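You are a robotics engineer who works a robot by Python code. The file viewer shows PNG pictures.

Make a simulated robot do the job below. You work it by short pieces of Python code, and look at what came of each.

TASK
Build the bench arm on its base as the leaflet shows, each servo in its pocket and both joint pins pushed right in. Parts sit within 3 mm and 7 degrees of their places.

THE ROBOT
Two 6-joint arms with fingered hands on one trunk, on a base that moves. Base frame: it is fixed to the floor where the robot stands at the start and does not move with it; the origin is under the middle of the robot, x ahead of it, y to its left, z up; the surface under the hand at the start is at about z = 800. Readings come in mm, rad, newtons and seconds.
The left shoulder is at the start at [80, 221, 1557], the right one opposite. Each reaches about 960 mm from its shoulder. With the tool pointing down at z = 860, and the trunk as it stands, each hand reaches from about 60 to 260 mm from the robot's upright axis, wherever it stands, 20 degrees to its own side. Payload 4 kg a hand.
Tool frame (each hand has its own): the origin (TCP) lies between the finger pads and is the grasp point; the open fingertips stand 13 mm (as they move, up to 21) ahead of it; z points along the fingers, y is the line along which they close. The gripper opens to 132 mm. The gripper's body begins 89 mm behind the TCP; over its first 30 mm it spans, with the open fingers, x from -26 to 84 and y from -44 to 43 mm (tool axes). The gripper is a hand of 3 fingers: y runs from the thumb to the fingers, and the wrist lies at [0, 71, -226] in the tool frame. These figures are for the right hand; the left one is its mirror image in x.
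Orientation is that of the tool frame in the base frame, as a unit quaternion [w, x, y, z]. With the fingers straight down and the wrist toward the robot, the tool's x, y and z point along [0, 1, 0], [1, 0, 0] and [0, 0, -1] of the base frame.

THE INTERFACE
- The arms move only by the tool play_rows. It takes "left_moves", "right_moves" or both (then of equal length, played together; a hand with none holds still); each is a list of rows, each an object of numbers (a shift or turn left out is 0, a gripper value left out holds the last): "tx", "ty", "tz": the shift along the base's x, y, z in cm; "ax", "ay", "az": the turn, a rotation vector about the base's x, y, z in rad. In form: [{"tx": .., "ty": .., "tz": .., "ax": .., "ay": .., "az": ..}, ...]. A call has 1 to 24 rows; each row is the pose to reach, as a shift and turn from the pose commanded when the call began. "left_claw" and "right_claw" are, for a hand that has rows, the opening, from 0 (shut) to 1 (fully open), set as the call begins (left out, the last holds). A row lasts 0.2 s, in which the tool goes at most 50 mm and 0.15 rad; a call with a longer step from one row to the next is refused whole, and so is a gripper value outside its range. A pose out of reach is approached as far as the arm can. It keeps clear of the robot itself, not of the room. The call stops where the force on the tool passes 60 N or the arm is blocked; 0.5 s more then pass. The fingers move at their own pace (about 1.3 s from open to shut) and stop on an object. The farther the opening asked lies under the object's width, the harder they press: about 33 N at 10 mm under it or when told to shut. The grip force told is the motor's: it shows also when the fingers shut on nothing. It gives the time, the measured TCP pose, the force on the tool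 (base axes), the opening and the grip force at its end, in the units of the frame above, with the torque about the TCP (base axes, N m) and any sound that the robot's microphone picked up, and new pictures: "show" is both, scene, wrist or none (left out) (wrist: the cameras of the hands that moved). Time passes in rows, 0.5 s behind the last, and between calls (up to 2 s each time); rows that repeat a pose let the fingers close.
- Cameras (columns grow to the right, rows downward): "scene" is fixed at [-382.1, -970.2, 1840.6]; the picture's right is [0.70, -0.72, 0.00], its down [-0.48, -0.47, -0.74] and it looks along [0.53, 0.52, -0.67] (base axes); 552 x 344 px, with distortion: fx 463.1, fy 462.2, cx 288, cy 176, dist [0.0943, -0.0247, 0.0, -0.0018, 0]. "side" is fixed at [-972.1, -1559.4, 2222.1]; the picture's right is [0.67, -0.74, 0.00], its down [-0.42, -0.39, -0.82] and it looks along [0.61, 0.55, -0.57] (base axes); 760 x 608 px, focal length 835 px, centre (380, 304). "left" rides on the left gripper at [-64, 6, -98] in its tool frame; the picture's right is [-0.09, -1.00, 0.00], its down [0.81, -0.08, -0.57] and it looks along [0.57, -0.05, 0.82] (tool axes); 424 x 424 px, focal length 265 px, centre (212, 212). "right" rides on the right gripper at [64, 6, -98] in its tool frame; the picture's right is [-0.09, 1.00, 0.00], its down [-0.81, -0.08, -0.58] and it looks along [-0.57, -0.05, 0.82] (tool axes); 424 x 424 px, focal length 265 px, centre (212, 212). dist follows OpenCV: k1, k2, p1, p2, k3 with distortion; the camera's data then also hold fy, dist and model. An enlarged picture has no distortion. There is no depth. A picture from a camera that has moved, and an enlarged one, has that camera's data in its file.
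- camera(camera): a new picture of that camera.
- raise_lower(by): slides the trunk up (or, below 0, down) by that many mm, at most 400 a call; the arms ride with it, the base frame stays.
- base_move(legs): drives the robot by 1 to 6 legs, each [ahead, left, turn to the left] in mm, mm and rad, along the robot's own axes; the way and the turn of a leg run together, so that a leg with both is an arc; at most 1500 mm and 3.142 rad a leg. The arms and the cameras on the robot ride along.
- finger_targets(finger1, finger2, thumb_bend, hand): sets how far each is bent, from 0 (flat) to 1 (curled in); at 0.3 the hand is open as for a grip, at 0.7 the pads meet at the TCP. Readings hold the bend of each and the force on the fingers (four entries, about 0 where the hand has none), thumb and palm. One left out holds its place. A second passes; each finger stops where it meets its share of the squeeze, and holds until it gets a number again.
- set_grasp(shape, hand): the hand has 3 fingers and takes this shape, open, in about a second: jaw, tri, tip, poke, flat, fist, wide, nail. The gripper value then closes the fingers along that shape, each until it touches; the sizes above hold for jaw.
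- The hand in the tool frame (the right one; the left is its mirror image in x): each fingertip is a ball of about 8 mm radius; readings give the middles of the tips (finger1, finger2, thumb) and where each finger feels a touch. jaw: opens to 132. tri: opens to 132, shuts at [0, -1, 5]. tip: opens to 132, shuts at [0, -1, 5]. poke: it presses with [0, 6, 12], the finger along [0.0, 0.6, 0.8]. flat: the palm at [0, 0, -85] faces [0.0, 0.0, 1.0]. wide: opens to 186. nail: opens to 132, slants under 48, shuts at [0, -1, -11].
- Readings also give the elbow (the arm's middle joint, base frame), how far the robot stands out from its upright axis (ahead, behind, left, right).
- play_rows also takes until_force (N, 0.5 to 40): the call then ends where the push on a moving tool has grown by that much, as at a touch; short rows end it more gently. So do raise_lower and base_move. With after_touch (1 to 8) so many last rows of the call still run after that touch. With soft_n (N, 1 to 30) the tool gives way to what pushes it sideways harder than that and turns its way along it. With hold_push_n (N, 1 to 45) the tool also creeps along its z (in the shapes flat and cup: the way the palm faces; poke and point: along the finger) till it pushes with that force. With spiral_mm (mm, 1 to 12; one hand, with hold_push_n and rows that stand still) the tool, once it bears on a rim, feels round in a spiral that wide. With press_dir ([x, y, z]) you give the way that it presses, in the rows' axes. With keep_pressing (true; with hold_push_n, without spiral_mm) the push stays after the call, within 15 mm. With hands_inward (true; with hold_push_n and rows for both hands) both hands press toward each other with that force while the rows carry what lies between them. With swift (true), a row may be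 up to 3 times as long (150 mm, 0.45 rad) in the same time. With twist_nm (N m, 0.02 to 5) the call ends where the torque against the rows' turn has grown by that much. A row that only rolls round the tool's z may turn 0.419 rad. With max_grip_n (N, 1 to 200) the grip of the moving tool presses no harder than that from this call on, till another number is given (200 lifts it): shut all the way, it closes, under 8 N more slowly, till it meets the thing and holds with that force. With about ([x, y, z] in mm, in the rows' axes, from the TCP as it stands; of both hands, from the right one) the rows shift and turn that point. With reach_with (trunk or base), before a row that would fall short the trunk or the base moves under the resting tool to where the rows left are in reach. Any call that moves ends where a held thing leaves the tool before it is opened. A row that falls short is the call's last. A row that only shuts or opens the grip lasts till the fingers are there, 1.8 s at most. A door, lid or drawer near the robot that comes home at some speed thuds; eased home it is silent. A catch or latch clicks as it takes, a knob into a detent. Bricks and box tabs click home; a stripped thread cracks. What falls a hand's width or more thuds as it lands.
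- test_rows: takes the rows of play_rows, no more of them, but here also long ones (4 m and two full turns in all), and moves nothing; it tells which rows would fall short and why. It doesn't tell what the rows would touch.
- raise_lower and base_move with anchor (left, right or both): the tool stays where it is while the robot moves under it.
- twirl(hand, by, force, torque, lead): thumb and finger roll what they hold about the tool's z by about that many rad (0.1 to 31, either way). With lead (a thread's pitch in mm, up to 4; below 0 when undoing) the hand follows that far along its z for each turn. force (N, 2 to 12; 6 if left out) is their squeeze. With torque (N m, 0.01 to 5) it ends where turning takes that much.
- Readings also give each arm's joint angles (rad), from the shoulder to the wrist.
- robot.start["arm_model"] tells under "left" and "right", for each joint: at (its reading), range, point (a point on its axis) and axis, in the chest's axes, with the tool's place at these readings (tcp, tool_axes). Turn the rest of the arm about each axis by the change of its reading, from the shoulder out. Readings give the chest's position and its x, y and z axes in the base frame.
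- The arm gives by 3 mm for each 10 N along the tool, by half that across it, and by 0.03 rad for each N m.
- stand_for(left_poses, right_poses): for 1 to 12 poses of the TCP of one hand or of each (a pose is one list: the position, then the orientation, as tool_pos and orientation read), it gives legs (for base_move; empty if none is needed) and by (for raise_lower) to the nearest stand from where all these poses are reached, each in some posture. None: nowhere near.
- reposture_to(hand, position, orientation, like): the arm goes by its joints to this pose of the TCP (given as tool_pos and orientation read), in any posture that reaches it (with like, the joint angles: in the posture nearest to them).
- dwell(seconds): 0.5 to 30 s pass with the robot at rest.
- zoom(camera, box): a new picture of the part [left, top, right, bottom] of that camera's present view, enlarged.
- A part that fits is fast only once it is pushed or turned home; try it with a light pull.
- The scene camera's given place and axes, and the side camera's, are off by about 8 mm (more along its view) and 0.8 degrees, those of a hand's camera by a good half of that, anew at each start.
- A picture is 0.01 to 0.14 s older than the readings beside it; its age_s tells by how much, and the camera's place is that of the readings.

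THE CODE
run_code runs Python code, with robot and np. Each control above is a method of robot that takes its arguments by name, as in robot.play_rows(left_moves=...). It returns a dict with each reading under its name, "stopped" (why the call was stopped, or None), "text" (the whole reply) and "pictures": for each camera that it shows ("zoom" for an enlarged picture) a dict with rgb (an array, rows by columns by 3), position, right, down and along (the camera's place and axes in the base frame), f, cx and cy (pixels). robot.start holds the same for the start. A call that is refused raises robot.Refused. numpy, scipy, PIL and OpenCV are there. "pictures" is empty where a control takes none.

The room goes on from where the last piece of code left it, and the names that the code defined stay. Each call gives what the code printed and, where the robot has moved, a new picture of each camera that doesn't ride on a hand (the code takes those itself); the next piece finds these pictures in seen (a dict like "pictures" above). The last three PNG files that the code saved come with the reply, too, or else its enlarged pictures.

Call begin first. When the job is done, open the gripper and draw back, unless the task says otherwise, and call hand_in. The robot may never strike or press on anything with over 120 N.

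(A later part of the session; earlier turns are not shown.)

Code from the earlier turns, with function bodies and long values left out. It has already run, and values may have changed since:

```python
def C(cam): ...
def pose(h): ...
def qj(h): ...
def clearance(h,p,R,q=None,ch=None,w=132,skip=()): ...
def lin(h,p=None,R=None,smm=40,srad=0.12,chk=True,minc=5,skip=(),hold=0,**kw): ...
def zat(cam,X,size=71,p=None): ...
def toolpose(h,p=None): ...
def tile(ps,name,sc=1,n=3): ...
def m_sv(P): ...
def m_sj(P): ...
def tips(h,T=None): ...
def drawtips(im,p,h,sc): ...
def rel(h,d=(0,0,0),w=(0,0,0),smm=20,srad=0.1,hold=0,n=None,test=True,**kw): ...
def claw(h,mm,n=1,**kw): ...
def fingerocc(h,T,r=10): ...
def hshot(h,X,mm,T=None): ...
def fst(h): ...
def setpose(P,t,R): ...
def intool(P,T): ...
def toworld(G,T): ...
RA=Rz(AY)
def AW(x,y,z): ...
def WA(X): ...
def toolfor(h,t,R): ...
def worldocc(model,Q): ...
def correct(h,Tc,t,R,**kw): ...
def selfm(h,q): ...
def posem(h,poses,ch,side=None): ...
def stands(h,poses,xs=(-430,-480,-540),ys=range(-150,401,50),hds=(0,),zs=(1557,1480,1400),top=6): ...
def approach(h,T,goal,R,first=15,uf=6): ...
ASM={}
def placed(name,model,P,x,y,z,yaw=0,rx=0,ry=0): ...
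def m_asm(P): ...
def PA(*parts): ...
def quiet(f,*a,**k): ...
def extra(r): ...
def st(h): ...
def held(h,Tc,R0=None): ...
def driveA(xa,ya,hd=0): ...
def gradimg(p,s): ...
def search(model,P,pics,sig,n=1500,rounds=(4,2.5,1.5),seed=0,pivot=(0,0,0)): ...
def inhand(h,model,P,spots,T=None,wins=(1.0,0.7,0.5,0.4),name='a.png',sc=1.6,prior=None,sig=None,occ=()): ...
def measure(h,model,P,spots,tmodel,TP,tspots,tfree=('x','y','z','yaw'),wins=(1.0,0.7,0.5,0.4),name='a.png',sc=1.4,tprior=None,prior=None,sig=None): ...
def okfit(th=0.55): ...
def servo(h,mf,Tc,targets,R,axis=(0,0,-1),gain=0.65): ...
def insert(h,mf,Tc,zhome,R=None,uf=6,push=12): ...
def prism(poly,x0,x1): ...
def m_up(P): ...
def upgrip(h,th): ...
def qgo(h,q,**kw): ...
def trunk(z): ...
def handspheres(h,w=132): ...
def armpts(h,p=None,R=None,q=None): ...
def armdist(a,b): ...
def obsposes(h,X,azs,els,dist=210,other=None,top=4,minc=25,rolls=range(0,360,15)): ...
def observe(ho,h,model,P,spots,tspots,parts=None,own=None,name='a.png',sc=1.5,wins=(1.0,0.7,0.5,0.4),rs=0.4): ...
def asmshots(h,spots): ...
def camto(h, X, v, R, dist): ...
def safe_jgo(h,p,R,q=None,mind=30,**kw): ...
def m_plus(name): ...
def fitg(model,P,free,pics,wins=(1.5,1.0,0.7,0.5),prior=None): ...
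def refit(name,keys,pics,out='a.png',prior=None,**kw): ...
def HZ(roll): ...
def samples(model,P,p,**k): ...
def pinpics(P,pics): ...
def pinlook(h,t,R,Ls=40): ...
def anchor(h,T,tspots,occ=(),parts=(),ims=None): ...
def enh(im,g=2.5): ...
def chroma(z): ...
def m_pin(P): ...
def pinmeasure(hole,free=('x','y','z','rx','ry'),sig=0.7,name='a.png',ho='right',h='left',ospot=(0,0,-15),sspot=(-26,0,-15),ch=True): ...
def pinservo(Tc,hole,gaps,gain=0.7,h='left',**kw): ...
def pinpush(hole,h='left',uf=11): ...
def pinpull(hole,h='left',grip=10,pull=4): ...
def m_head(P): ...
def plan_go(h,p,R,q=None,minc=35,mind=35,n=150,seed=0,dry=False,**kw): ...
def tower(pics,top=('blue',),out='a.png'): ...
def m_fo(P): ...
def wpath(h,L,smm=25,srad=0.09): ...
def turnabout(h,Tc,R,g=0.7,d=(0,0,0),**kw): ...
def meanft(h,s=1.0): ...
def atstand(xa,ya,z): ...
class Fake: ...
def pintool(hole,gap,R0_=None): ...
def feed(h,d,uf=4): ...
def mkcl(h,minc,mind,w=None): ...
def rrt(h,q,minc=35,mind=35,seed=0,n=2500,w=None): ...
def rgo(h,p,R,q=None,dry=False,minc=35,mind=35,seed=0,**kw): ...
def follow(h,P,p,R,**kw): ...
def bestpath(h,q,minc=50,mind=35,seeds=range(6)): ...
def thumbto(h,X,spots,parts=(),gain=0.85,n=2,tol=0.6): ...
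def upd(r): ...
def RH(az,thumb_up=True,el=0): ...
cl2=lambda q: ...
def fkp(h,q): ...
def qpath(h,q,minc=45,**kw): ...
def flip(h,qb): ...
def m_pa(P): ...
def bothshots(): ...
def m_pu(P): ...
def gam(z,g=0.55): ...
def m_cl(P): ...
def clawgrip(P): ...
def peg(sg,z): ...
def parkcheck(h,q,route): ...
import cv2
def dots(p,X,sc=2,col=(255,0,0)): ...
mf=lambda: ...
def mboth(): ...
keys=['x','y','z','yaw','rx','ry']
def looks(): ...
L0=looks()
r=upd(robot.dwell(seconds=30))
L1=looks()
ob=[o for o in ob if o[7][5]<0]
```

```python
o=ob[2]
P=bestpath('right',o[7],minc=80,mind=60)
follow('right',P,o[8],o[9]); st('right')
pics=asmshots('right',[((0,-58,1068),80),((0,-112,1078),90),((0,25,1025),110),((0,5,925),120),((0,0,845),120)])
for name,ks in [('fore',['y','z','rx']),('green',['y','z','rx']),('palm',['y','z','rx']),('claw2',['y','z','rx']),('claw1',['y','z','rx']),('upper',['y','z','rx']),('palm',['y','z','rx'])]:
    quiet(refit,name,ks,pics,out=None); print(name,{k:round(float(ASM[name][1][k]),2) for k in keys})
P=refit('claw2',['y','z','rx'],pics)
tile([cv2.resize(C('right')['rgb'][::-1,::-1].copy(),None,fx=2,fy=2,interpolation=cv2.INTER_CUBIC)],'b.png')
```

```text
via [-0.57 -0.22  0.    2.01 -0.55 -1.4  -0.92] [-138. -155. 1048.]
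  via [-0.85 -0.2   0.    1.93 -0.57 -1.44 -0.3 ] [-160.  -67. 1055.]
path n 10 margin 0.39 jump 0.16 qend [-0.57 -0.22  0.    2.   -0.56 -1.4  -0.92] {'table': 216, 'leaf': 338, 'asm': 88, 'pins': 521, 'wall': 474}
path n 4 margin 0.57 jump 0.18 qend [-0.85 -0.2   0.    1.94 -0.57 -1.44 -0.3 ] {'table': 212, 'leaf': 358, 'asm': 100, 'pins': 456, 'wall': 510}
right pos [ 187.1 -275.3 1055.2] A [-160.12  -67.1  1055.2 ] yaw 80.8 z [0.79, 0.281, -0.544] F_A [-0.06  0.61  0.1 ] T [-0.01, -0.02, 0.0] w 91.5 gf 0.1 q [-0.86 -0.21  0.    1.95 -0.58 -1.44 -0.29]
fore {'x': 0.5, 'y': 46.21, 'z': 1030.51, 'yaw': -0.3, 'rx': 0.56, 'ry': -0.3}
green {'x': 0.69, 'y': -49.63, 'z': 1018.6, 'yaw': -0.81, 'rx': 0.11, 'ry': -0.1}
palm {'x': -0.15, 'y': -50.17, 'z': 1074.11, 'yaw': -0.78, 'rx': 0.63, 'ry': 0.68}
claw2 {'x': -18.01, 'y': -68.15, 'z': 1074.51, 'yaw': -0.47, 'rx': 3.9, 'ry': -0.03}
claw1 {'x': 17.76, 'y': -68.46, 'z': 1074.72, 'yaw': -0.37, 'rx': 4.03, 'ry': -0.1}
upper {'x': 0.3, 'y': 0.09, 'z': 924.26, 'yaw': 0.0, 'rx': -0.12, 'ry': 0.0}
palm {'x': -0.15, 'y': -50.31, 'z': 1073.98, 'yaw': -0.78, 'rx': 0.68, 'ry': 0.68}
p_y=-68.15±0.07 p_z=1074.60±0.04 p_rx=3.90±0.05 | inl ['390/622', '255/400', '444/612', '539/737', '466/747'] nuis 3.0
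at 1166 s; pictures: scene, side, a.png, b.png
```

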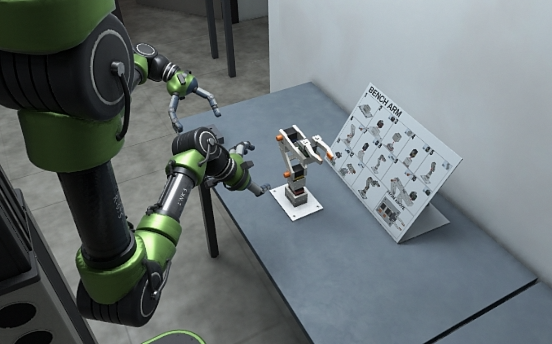

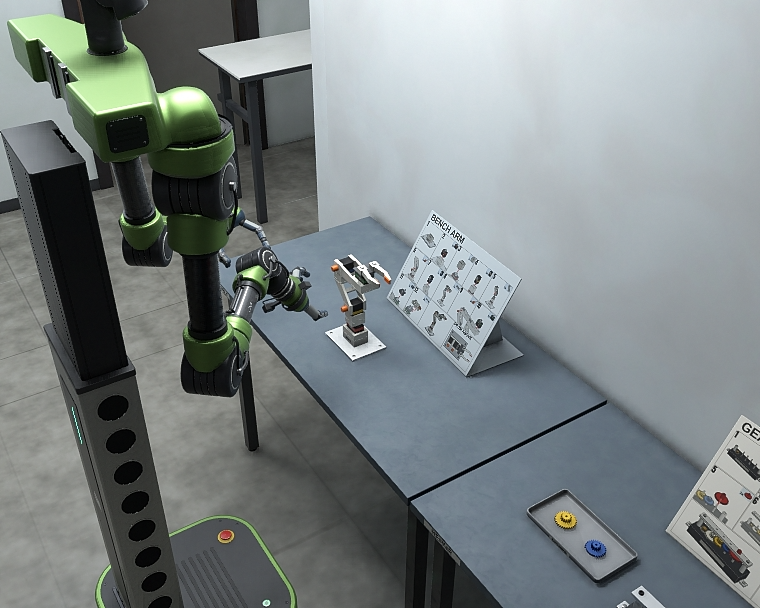

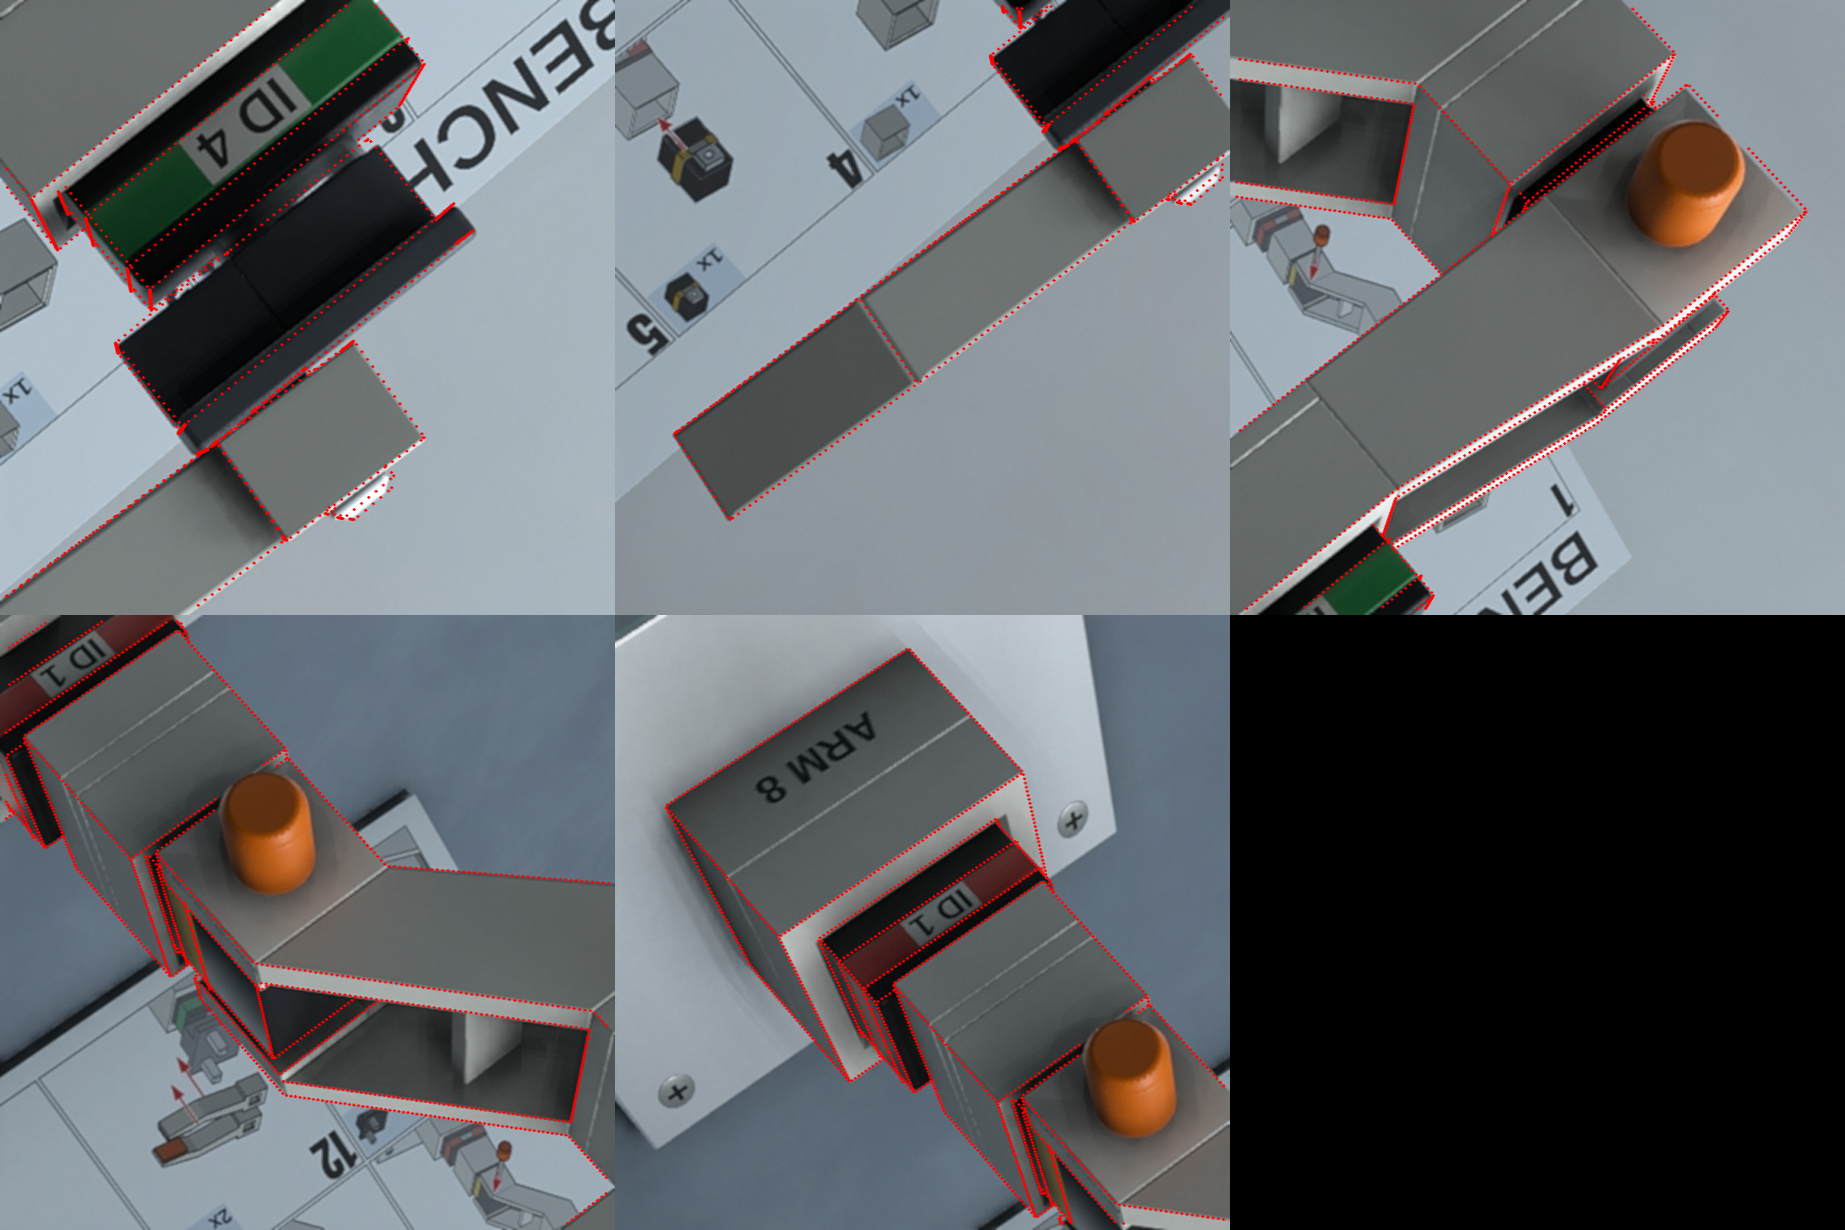

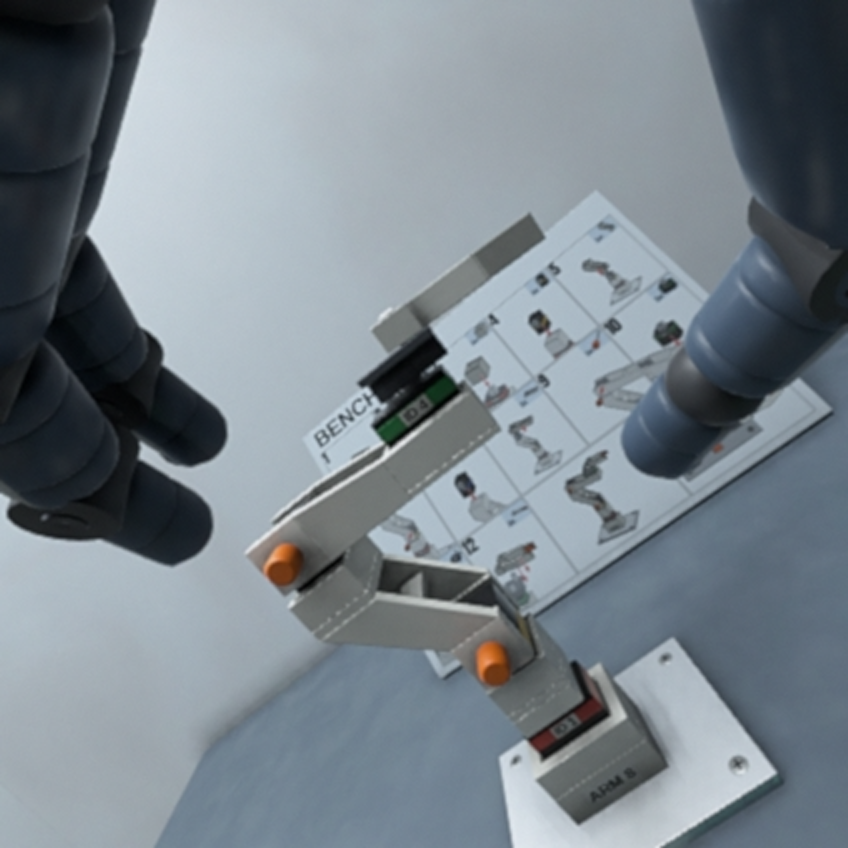

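```python
lin('right',pose('right')[0]+RA@[-50,-60,20],None,smm=25,minc=60)
driveA(-700,-126)
claw('right',132,3); claw('left',132,3); st('right'); st('left')
print({h:{k:int(v) for k,v in clearance(h,*pose(h),qj(h)).items()} for h in('left','right')})
tile([zat('side',AW(0,-30,950),170)['rgb'],zat('scene',AW(0,-50,950),190)['rgb']],'a.png')
```

```text
robot (array([-347.93, -193.41]), np.float64(-14.9686924421645)) [-347.8, -197.5, -0.261] None
A [-698.27 -125.06    0.  ]
right pos [  29.3 -294.9 1074.1] A [-307.63 -126.49 1074.1 ] yaw 81.0 z [0.79, 0.282, -0.544] F_A [ 0.22 -0.46 -0.1 ] T [0.03, 0.04, 0.01] w 131.4 gf 0.1 q [-0.86 -0.42  0.    2.17 -0.57 -1.45 -0.3 ]
left pos [ 122.    40.3 1041.4] A [-303.93  221.28 1041.4 ] yaw 163.3 z [-0.169, -0.8, -0.576] F_A [ 0.94  0.35 -0.3 ] T [-0.01, 0.0, 0.02] w 131.2 gf 0.0 q [ 0.93  0.03  0.    1.54  1.19 -1.69  2.58]
{'left': {'table': 212, 'leaf': 486, 'asm': 236, 'pins': 256, 'wall': 614}, 'right': {'table': 219, 'leaf': 512, 'asm': 267, 'pins': 545, 'wall': 685}}
at 1172 s; pictures: scene, side, a.png
```

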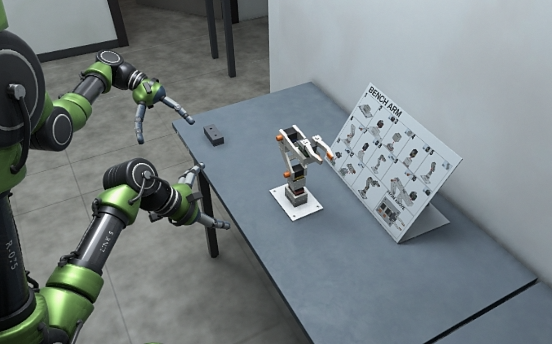

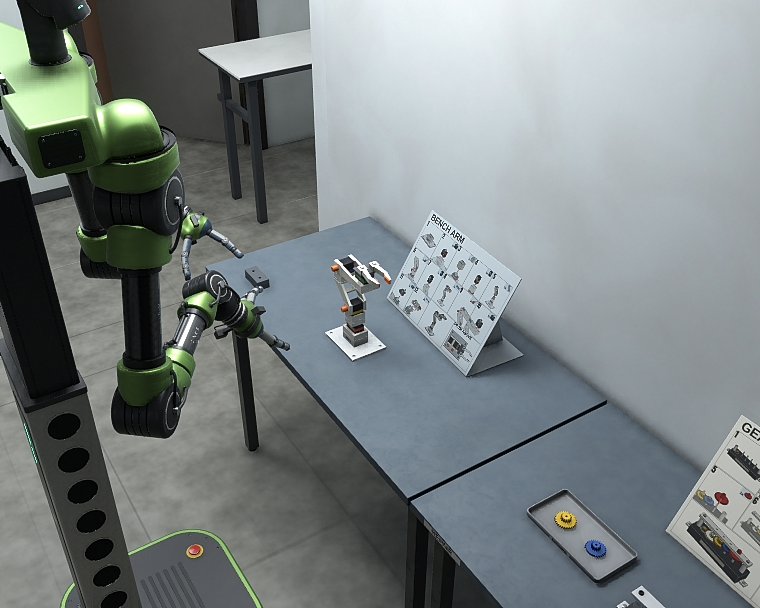

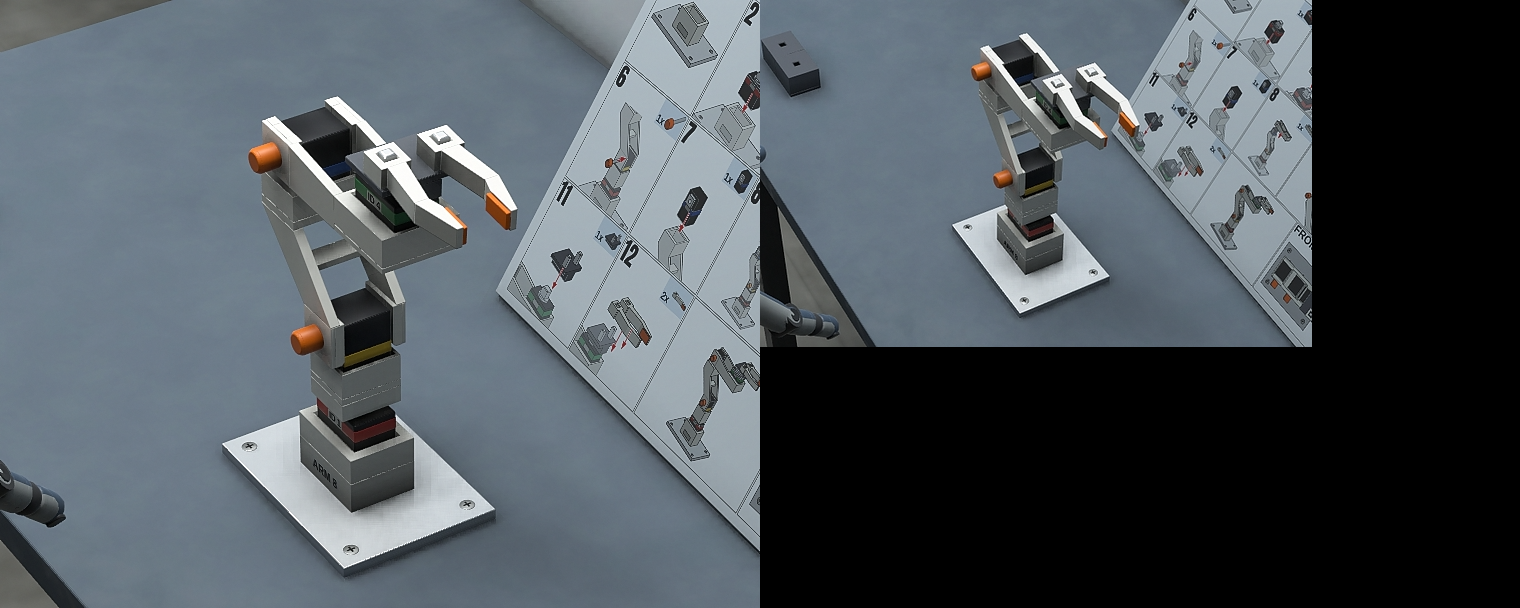

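Request:
hand_in()

```text
Handed in.
```

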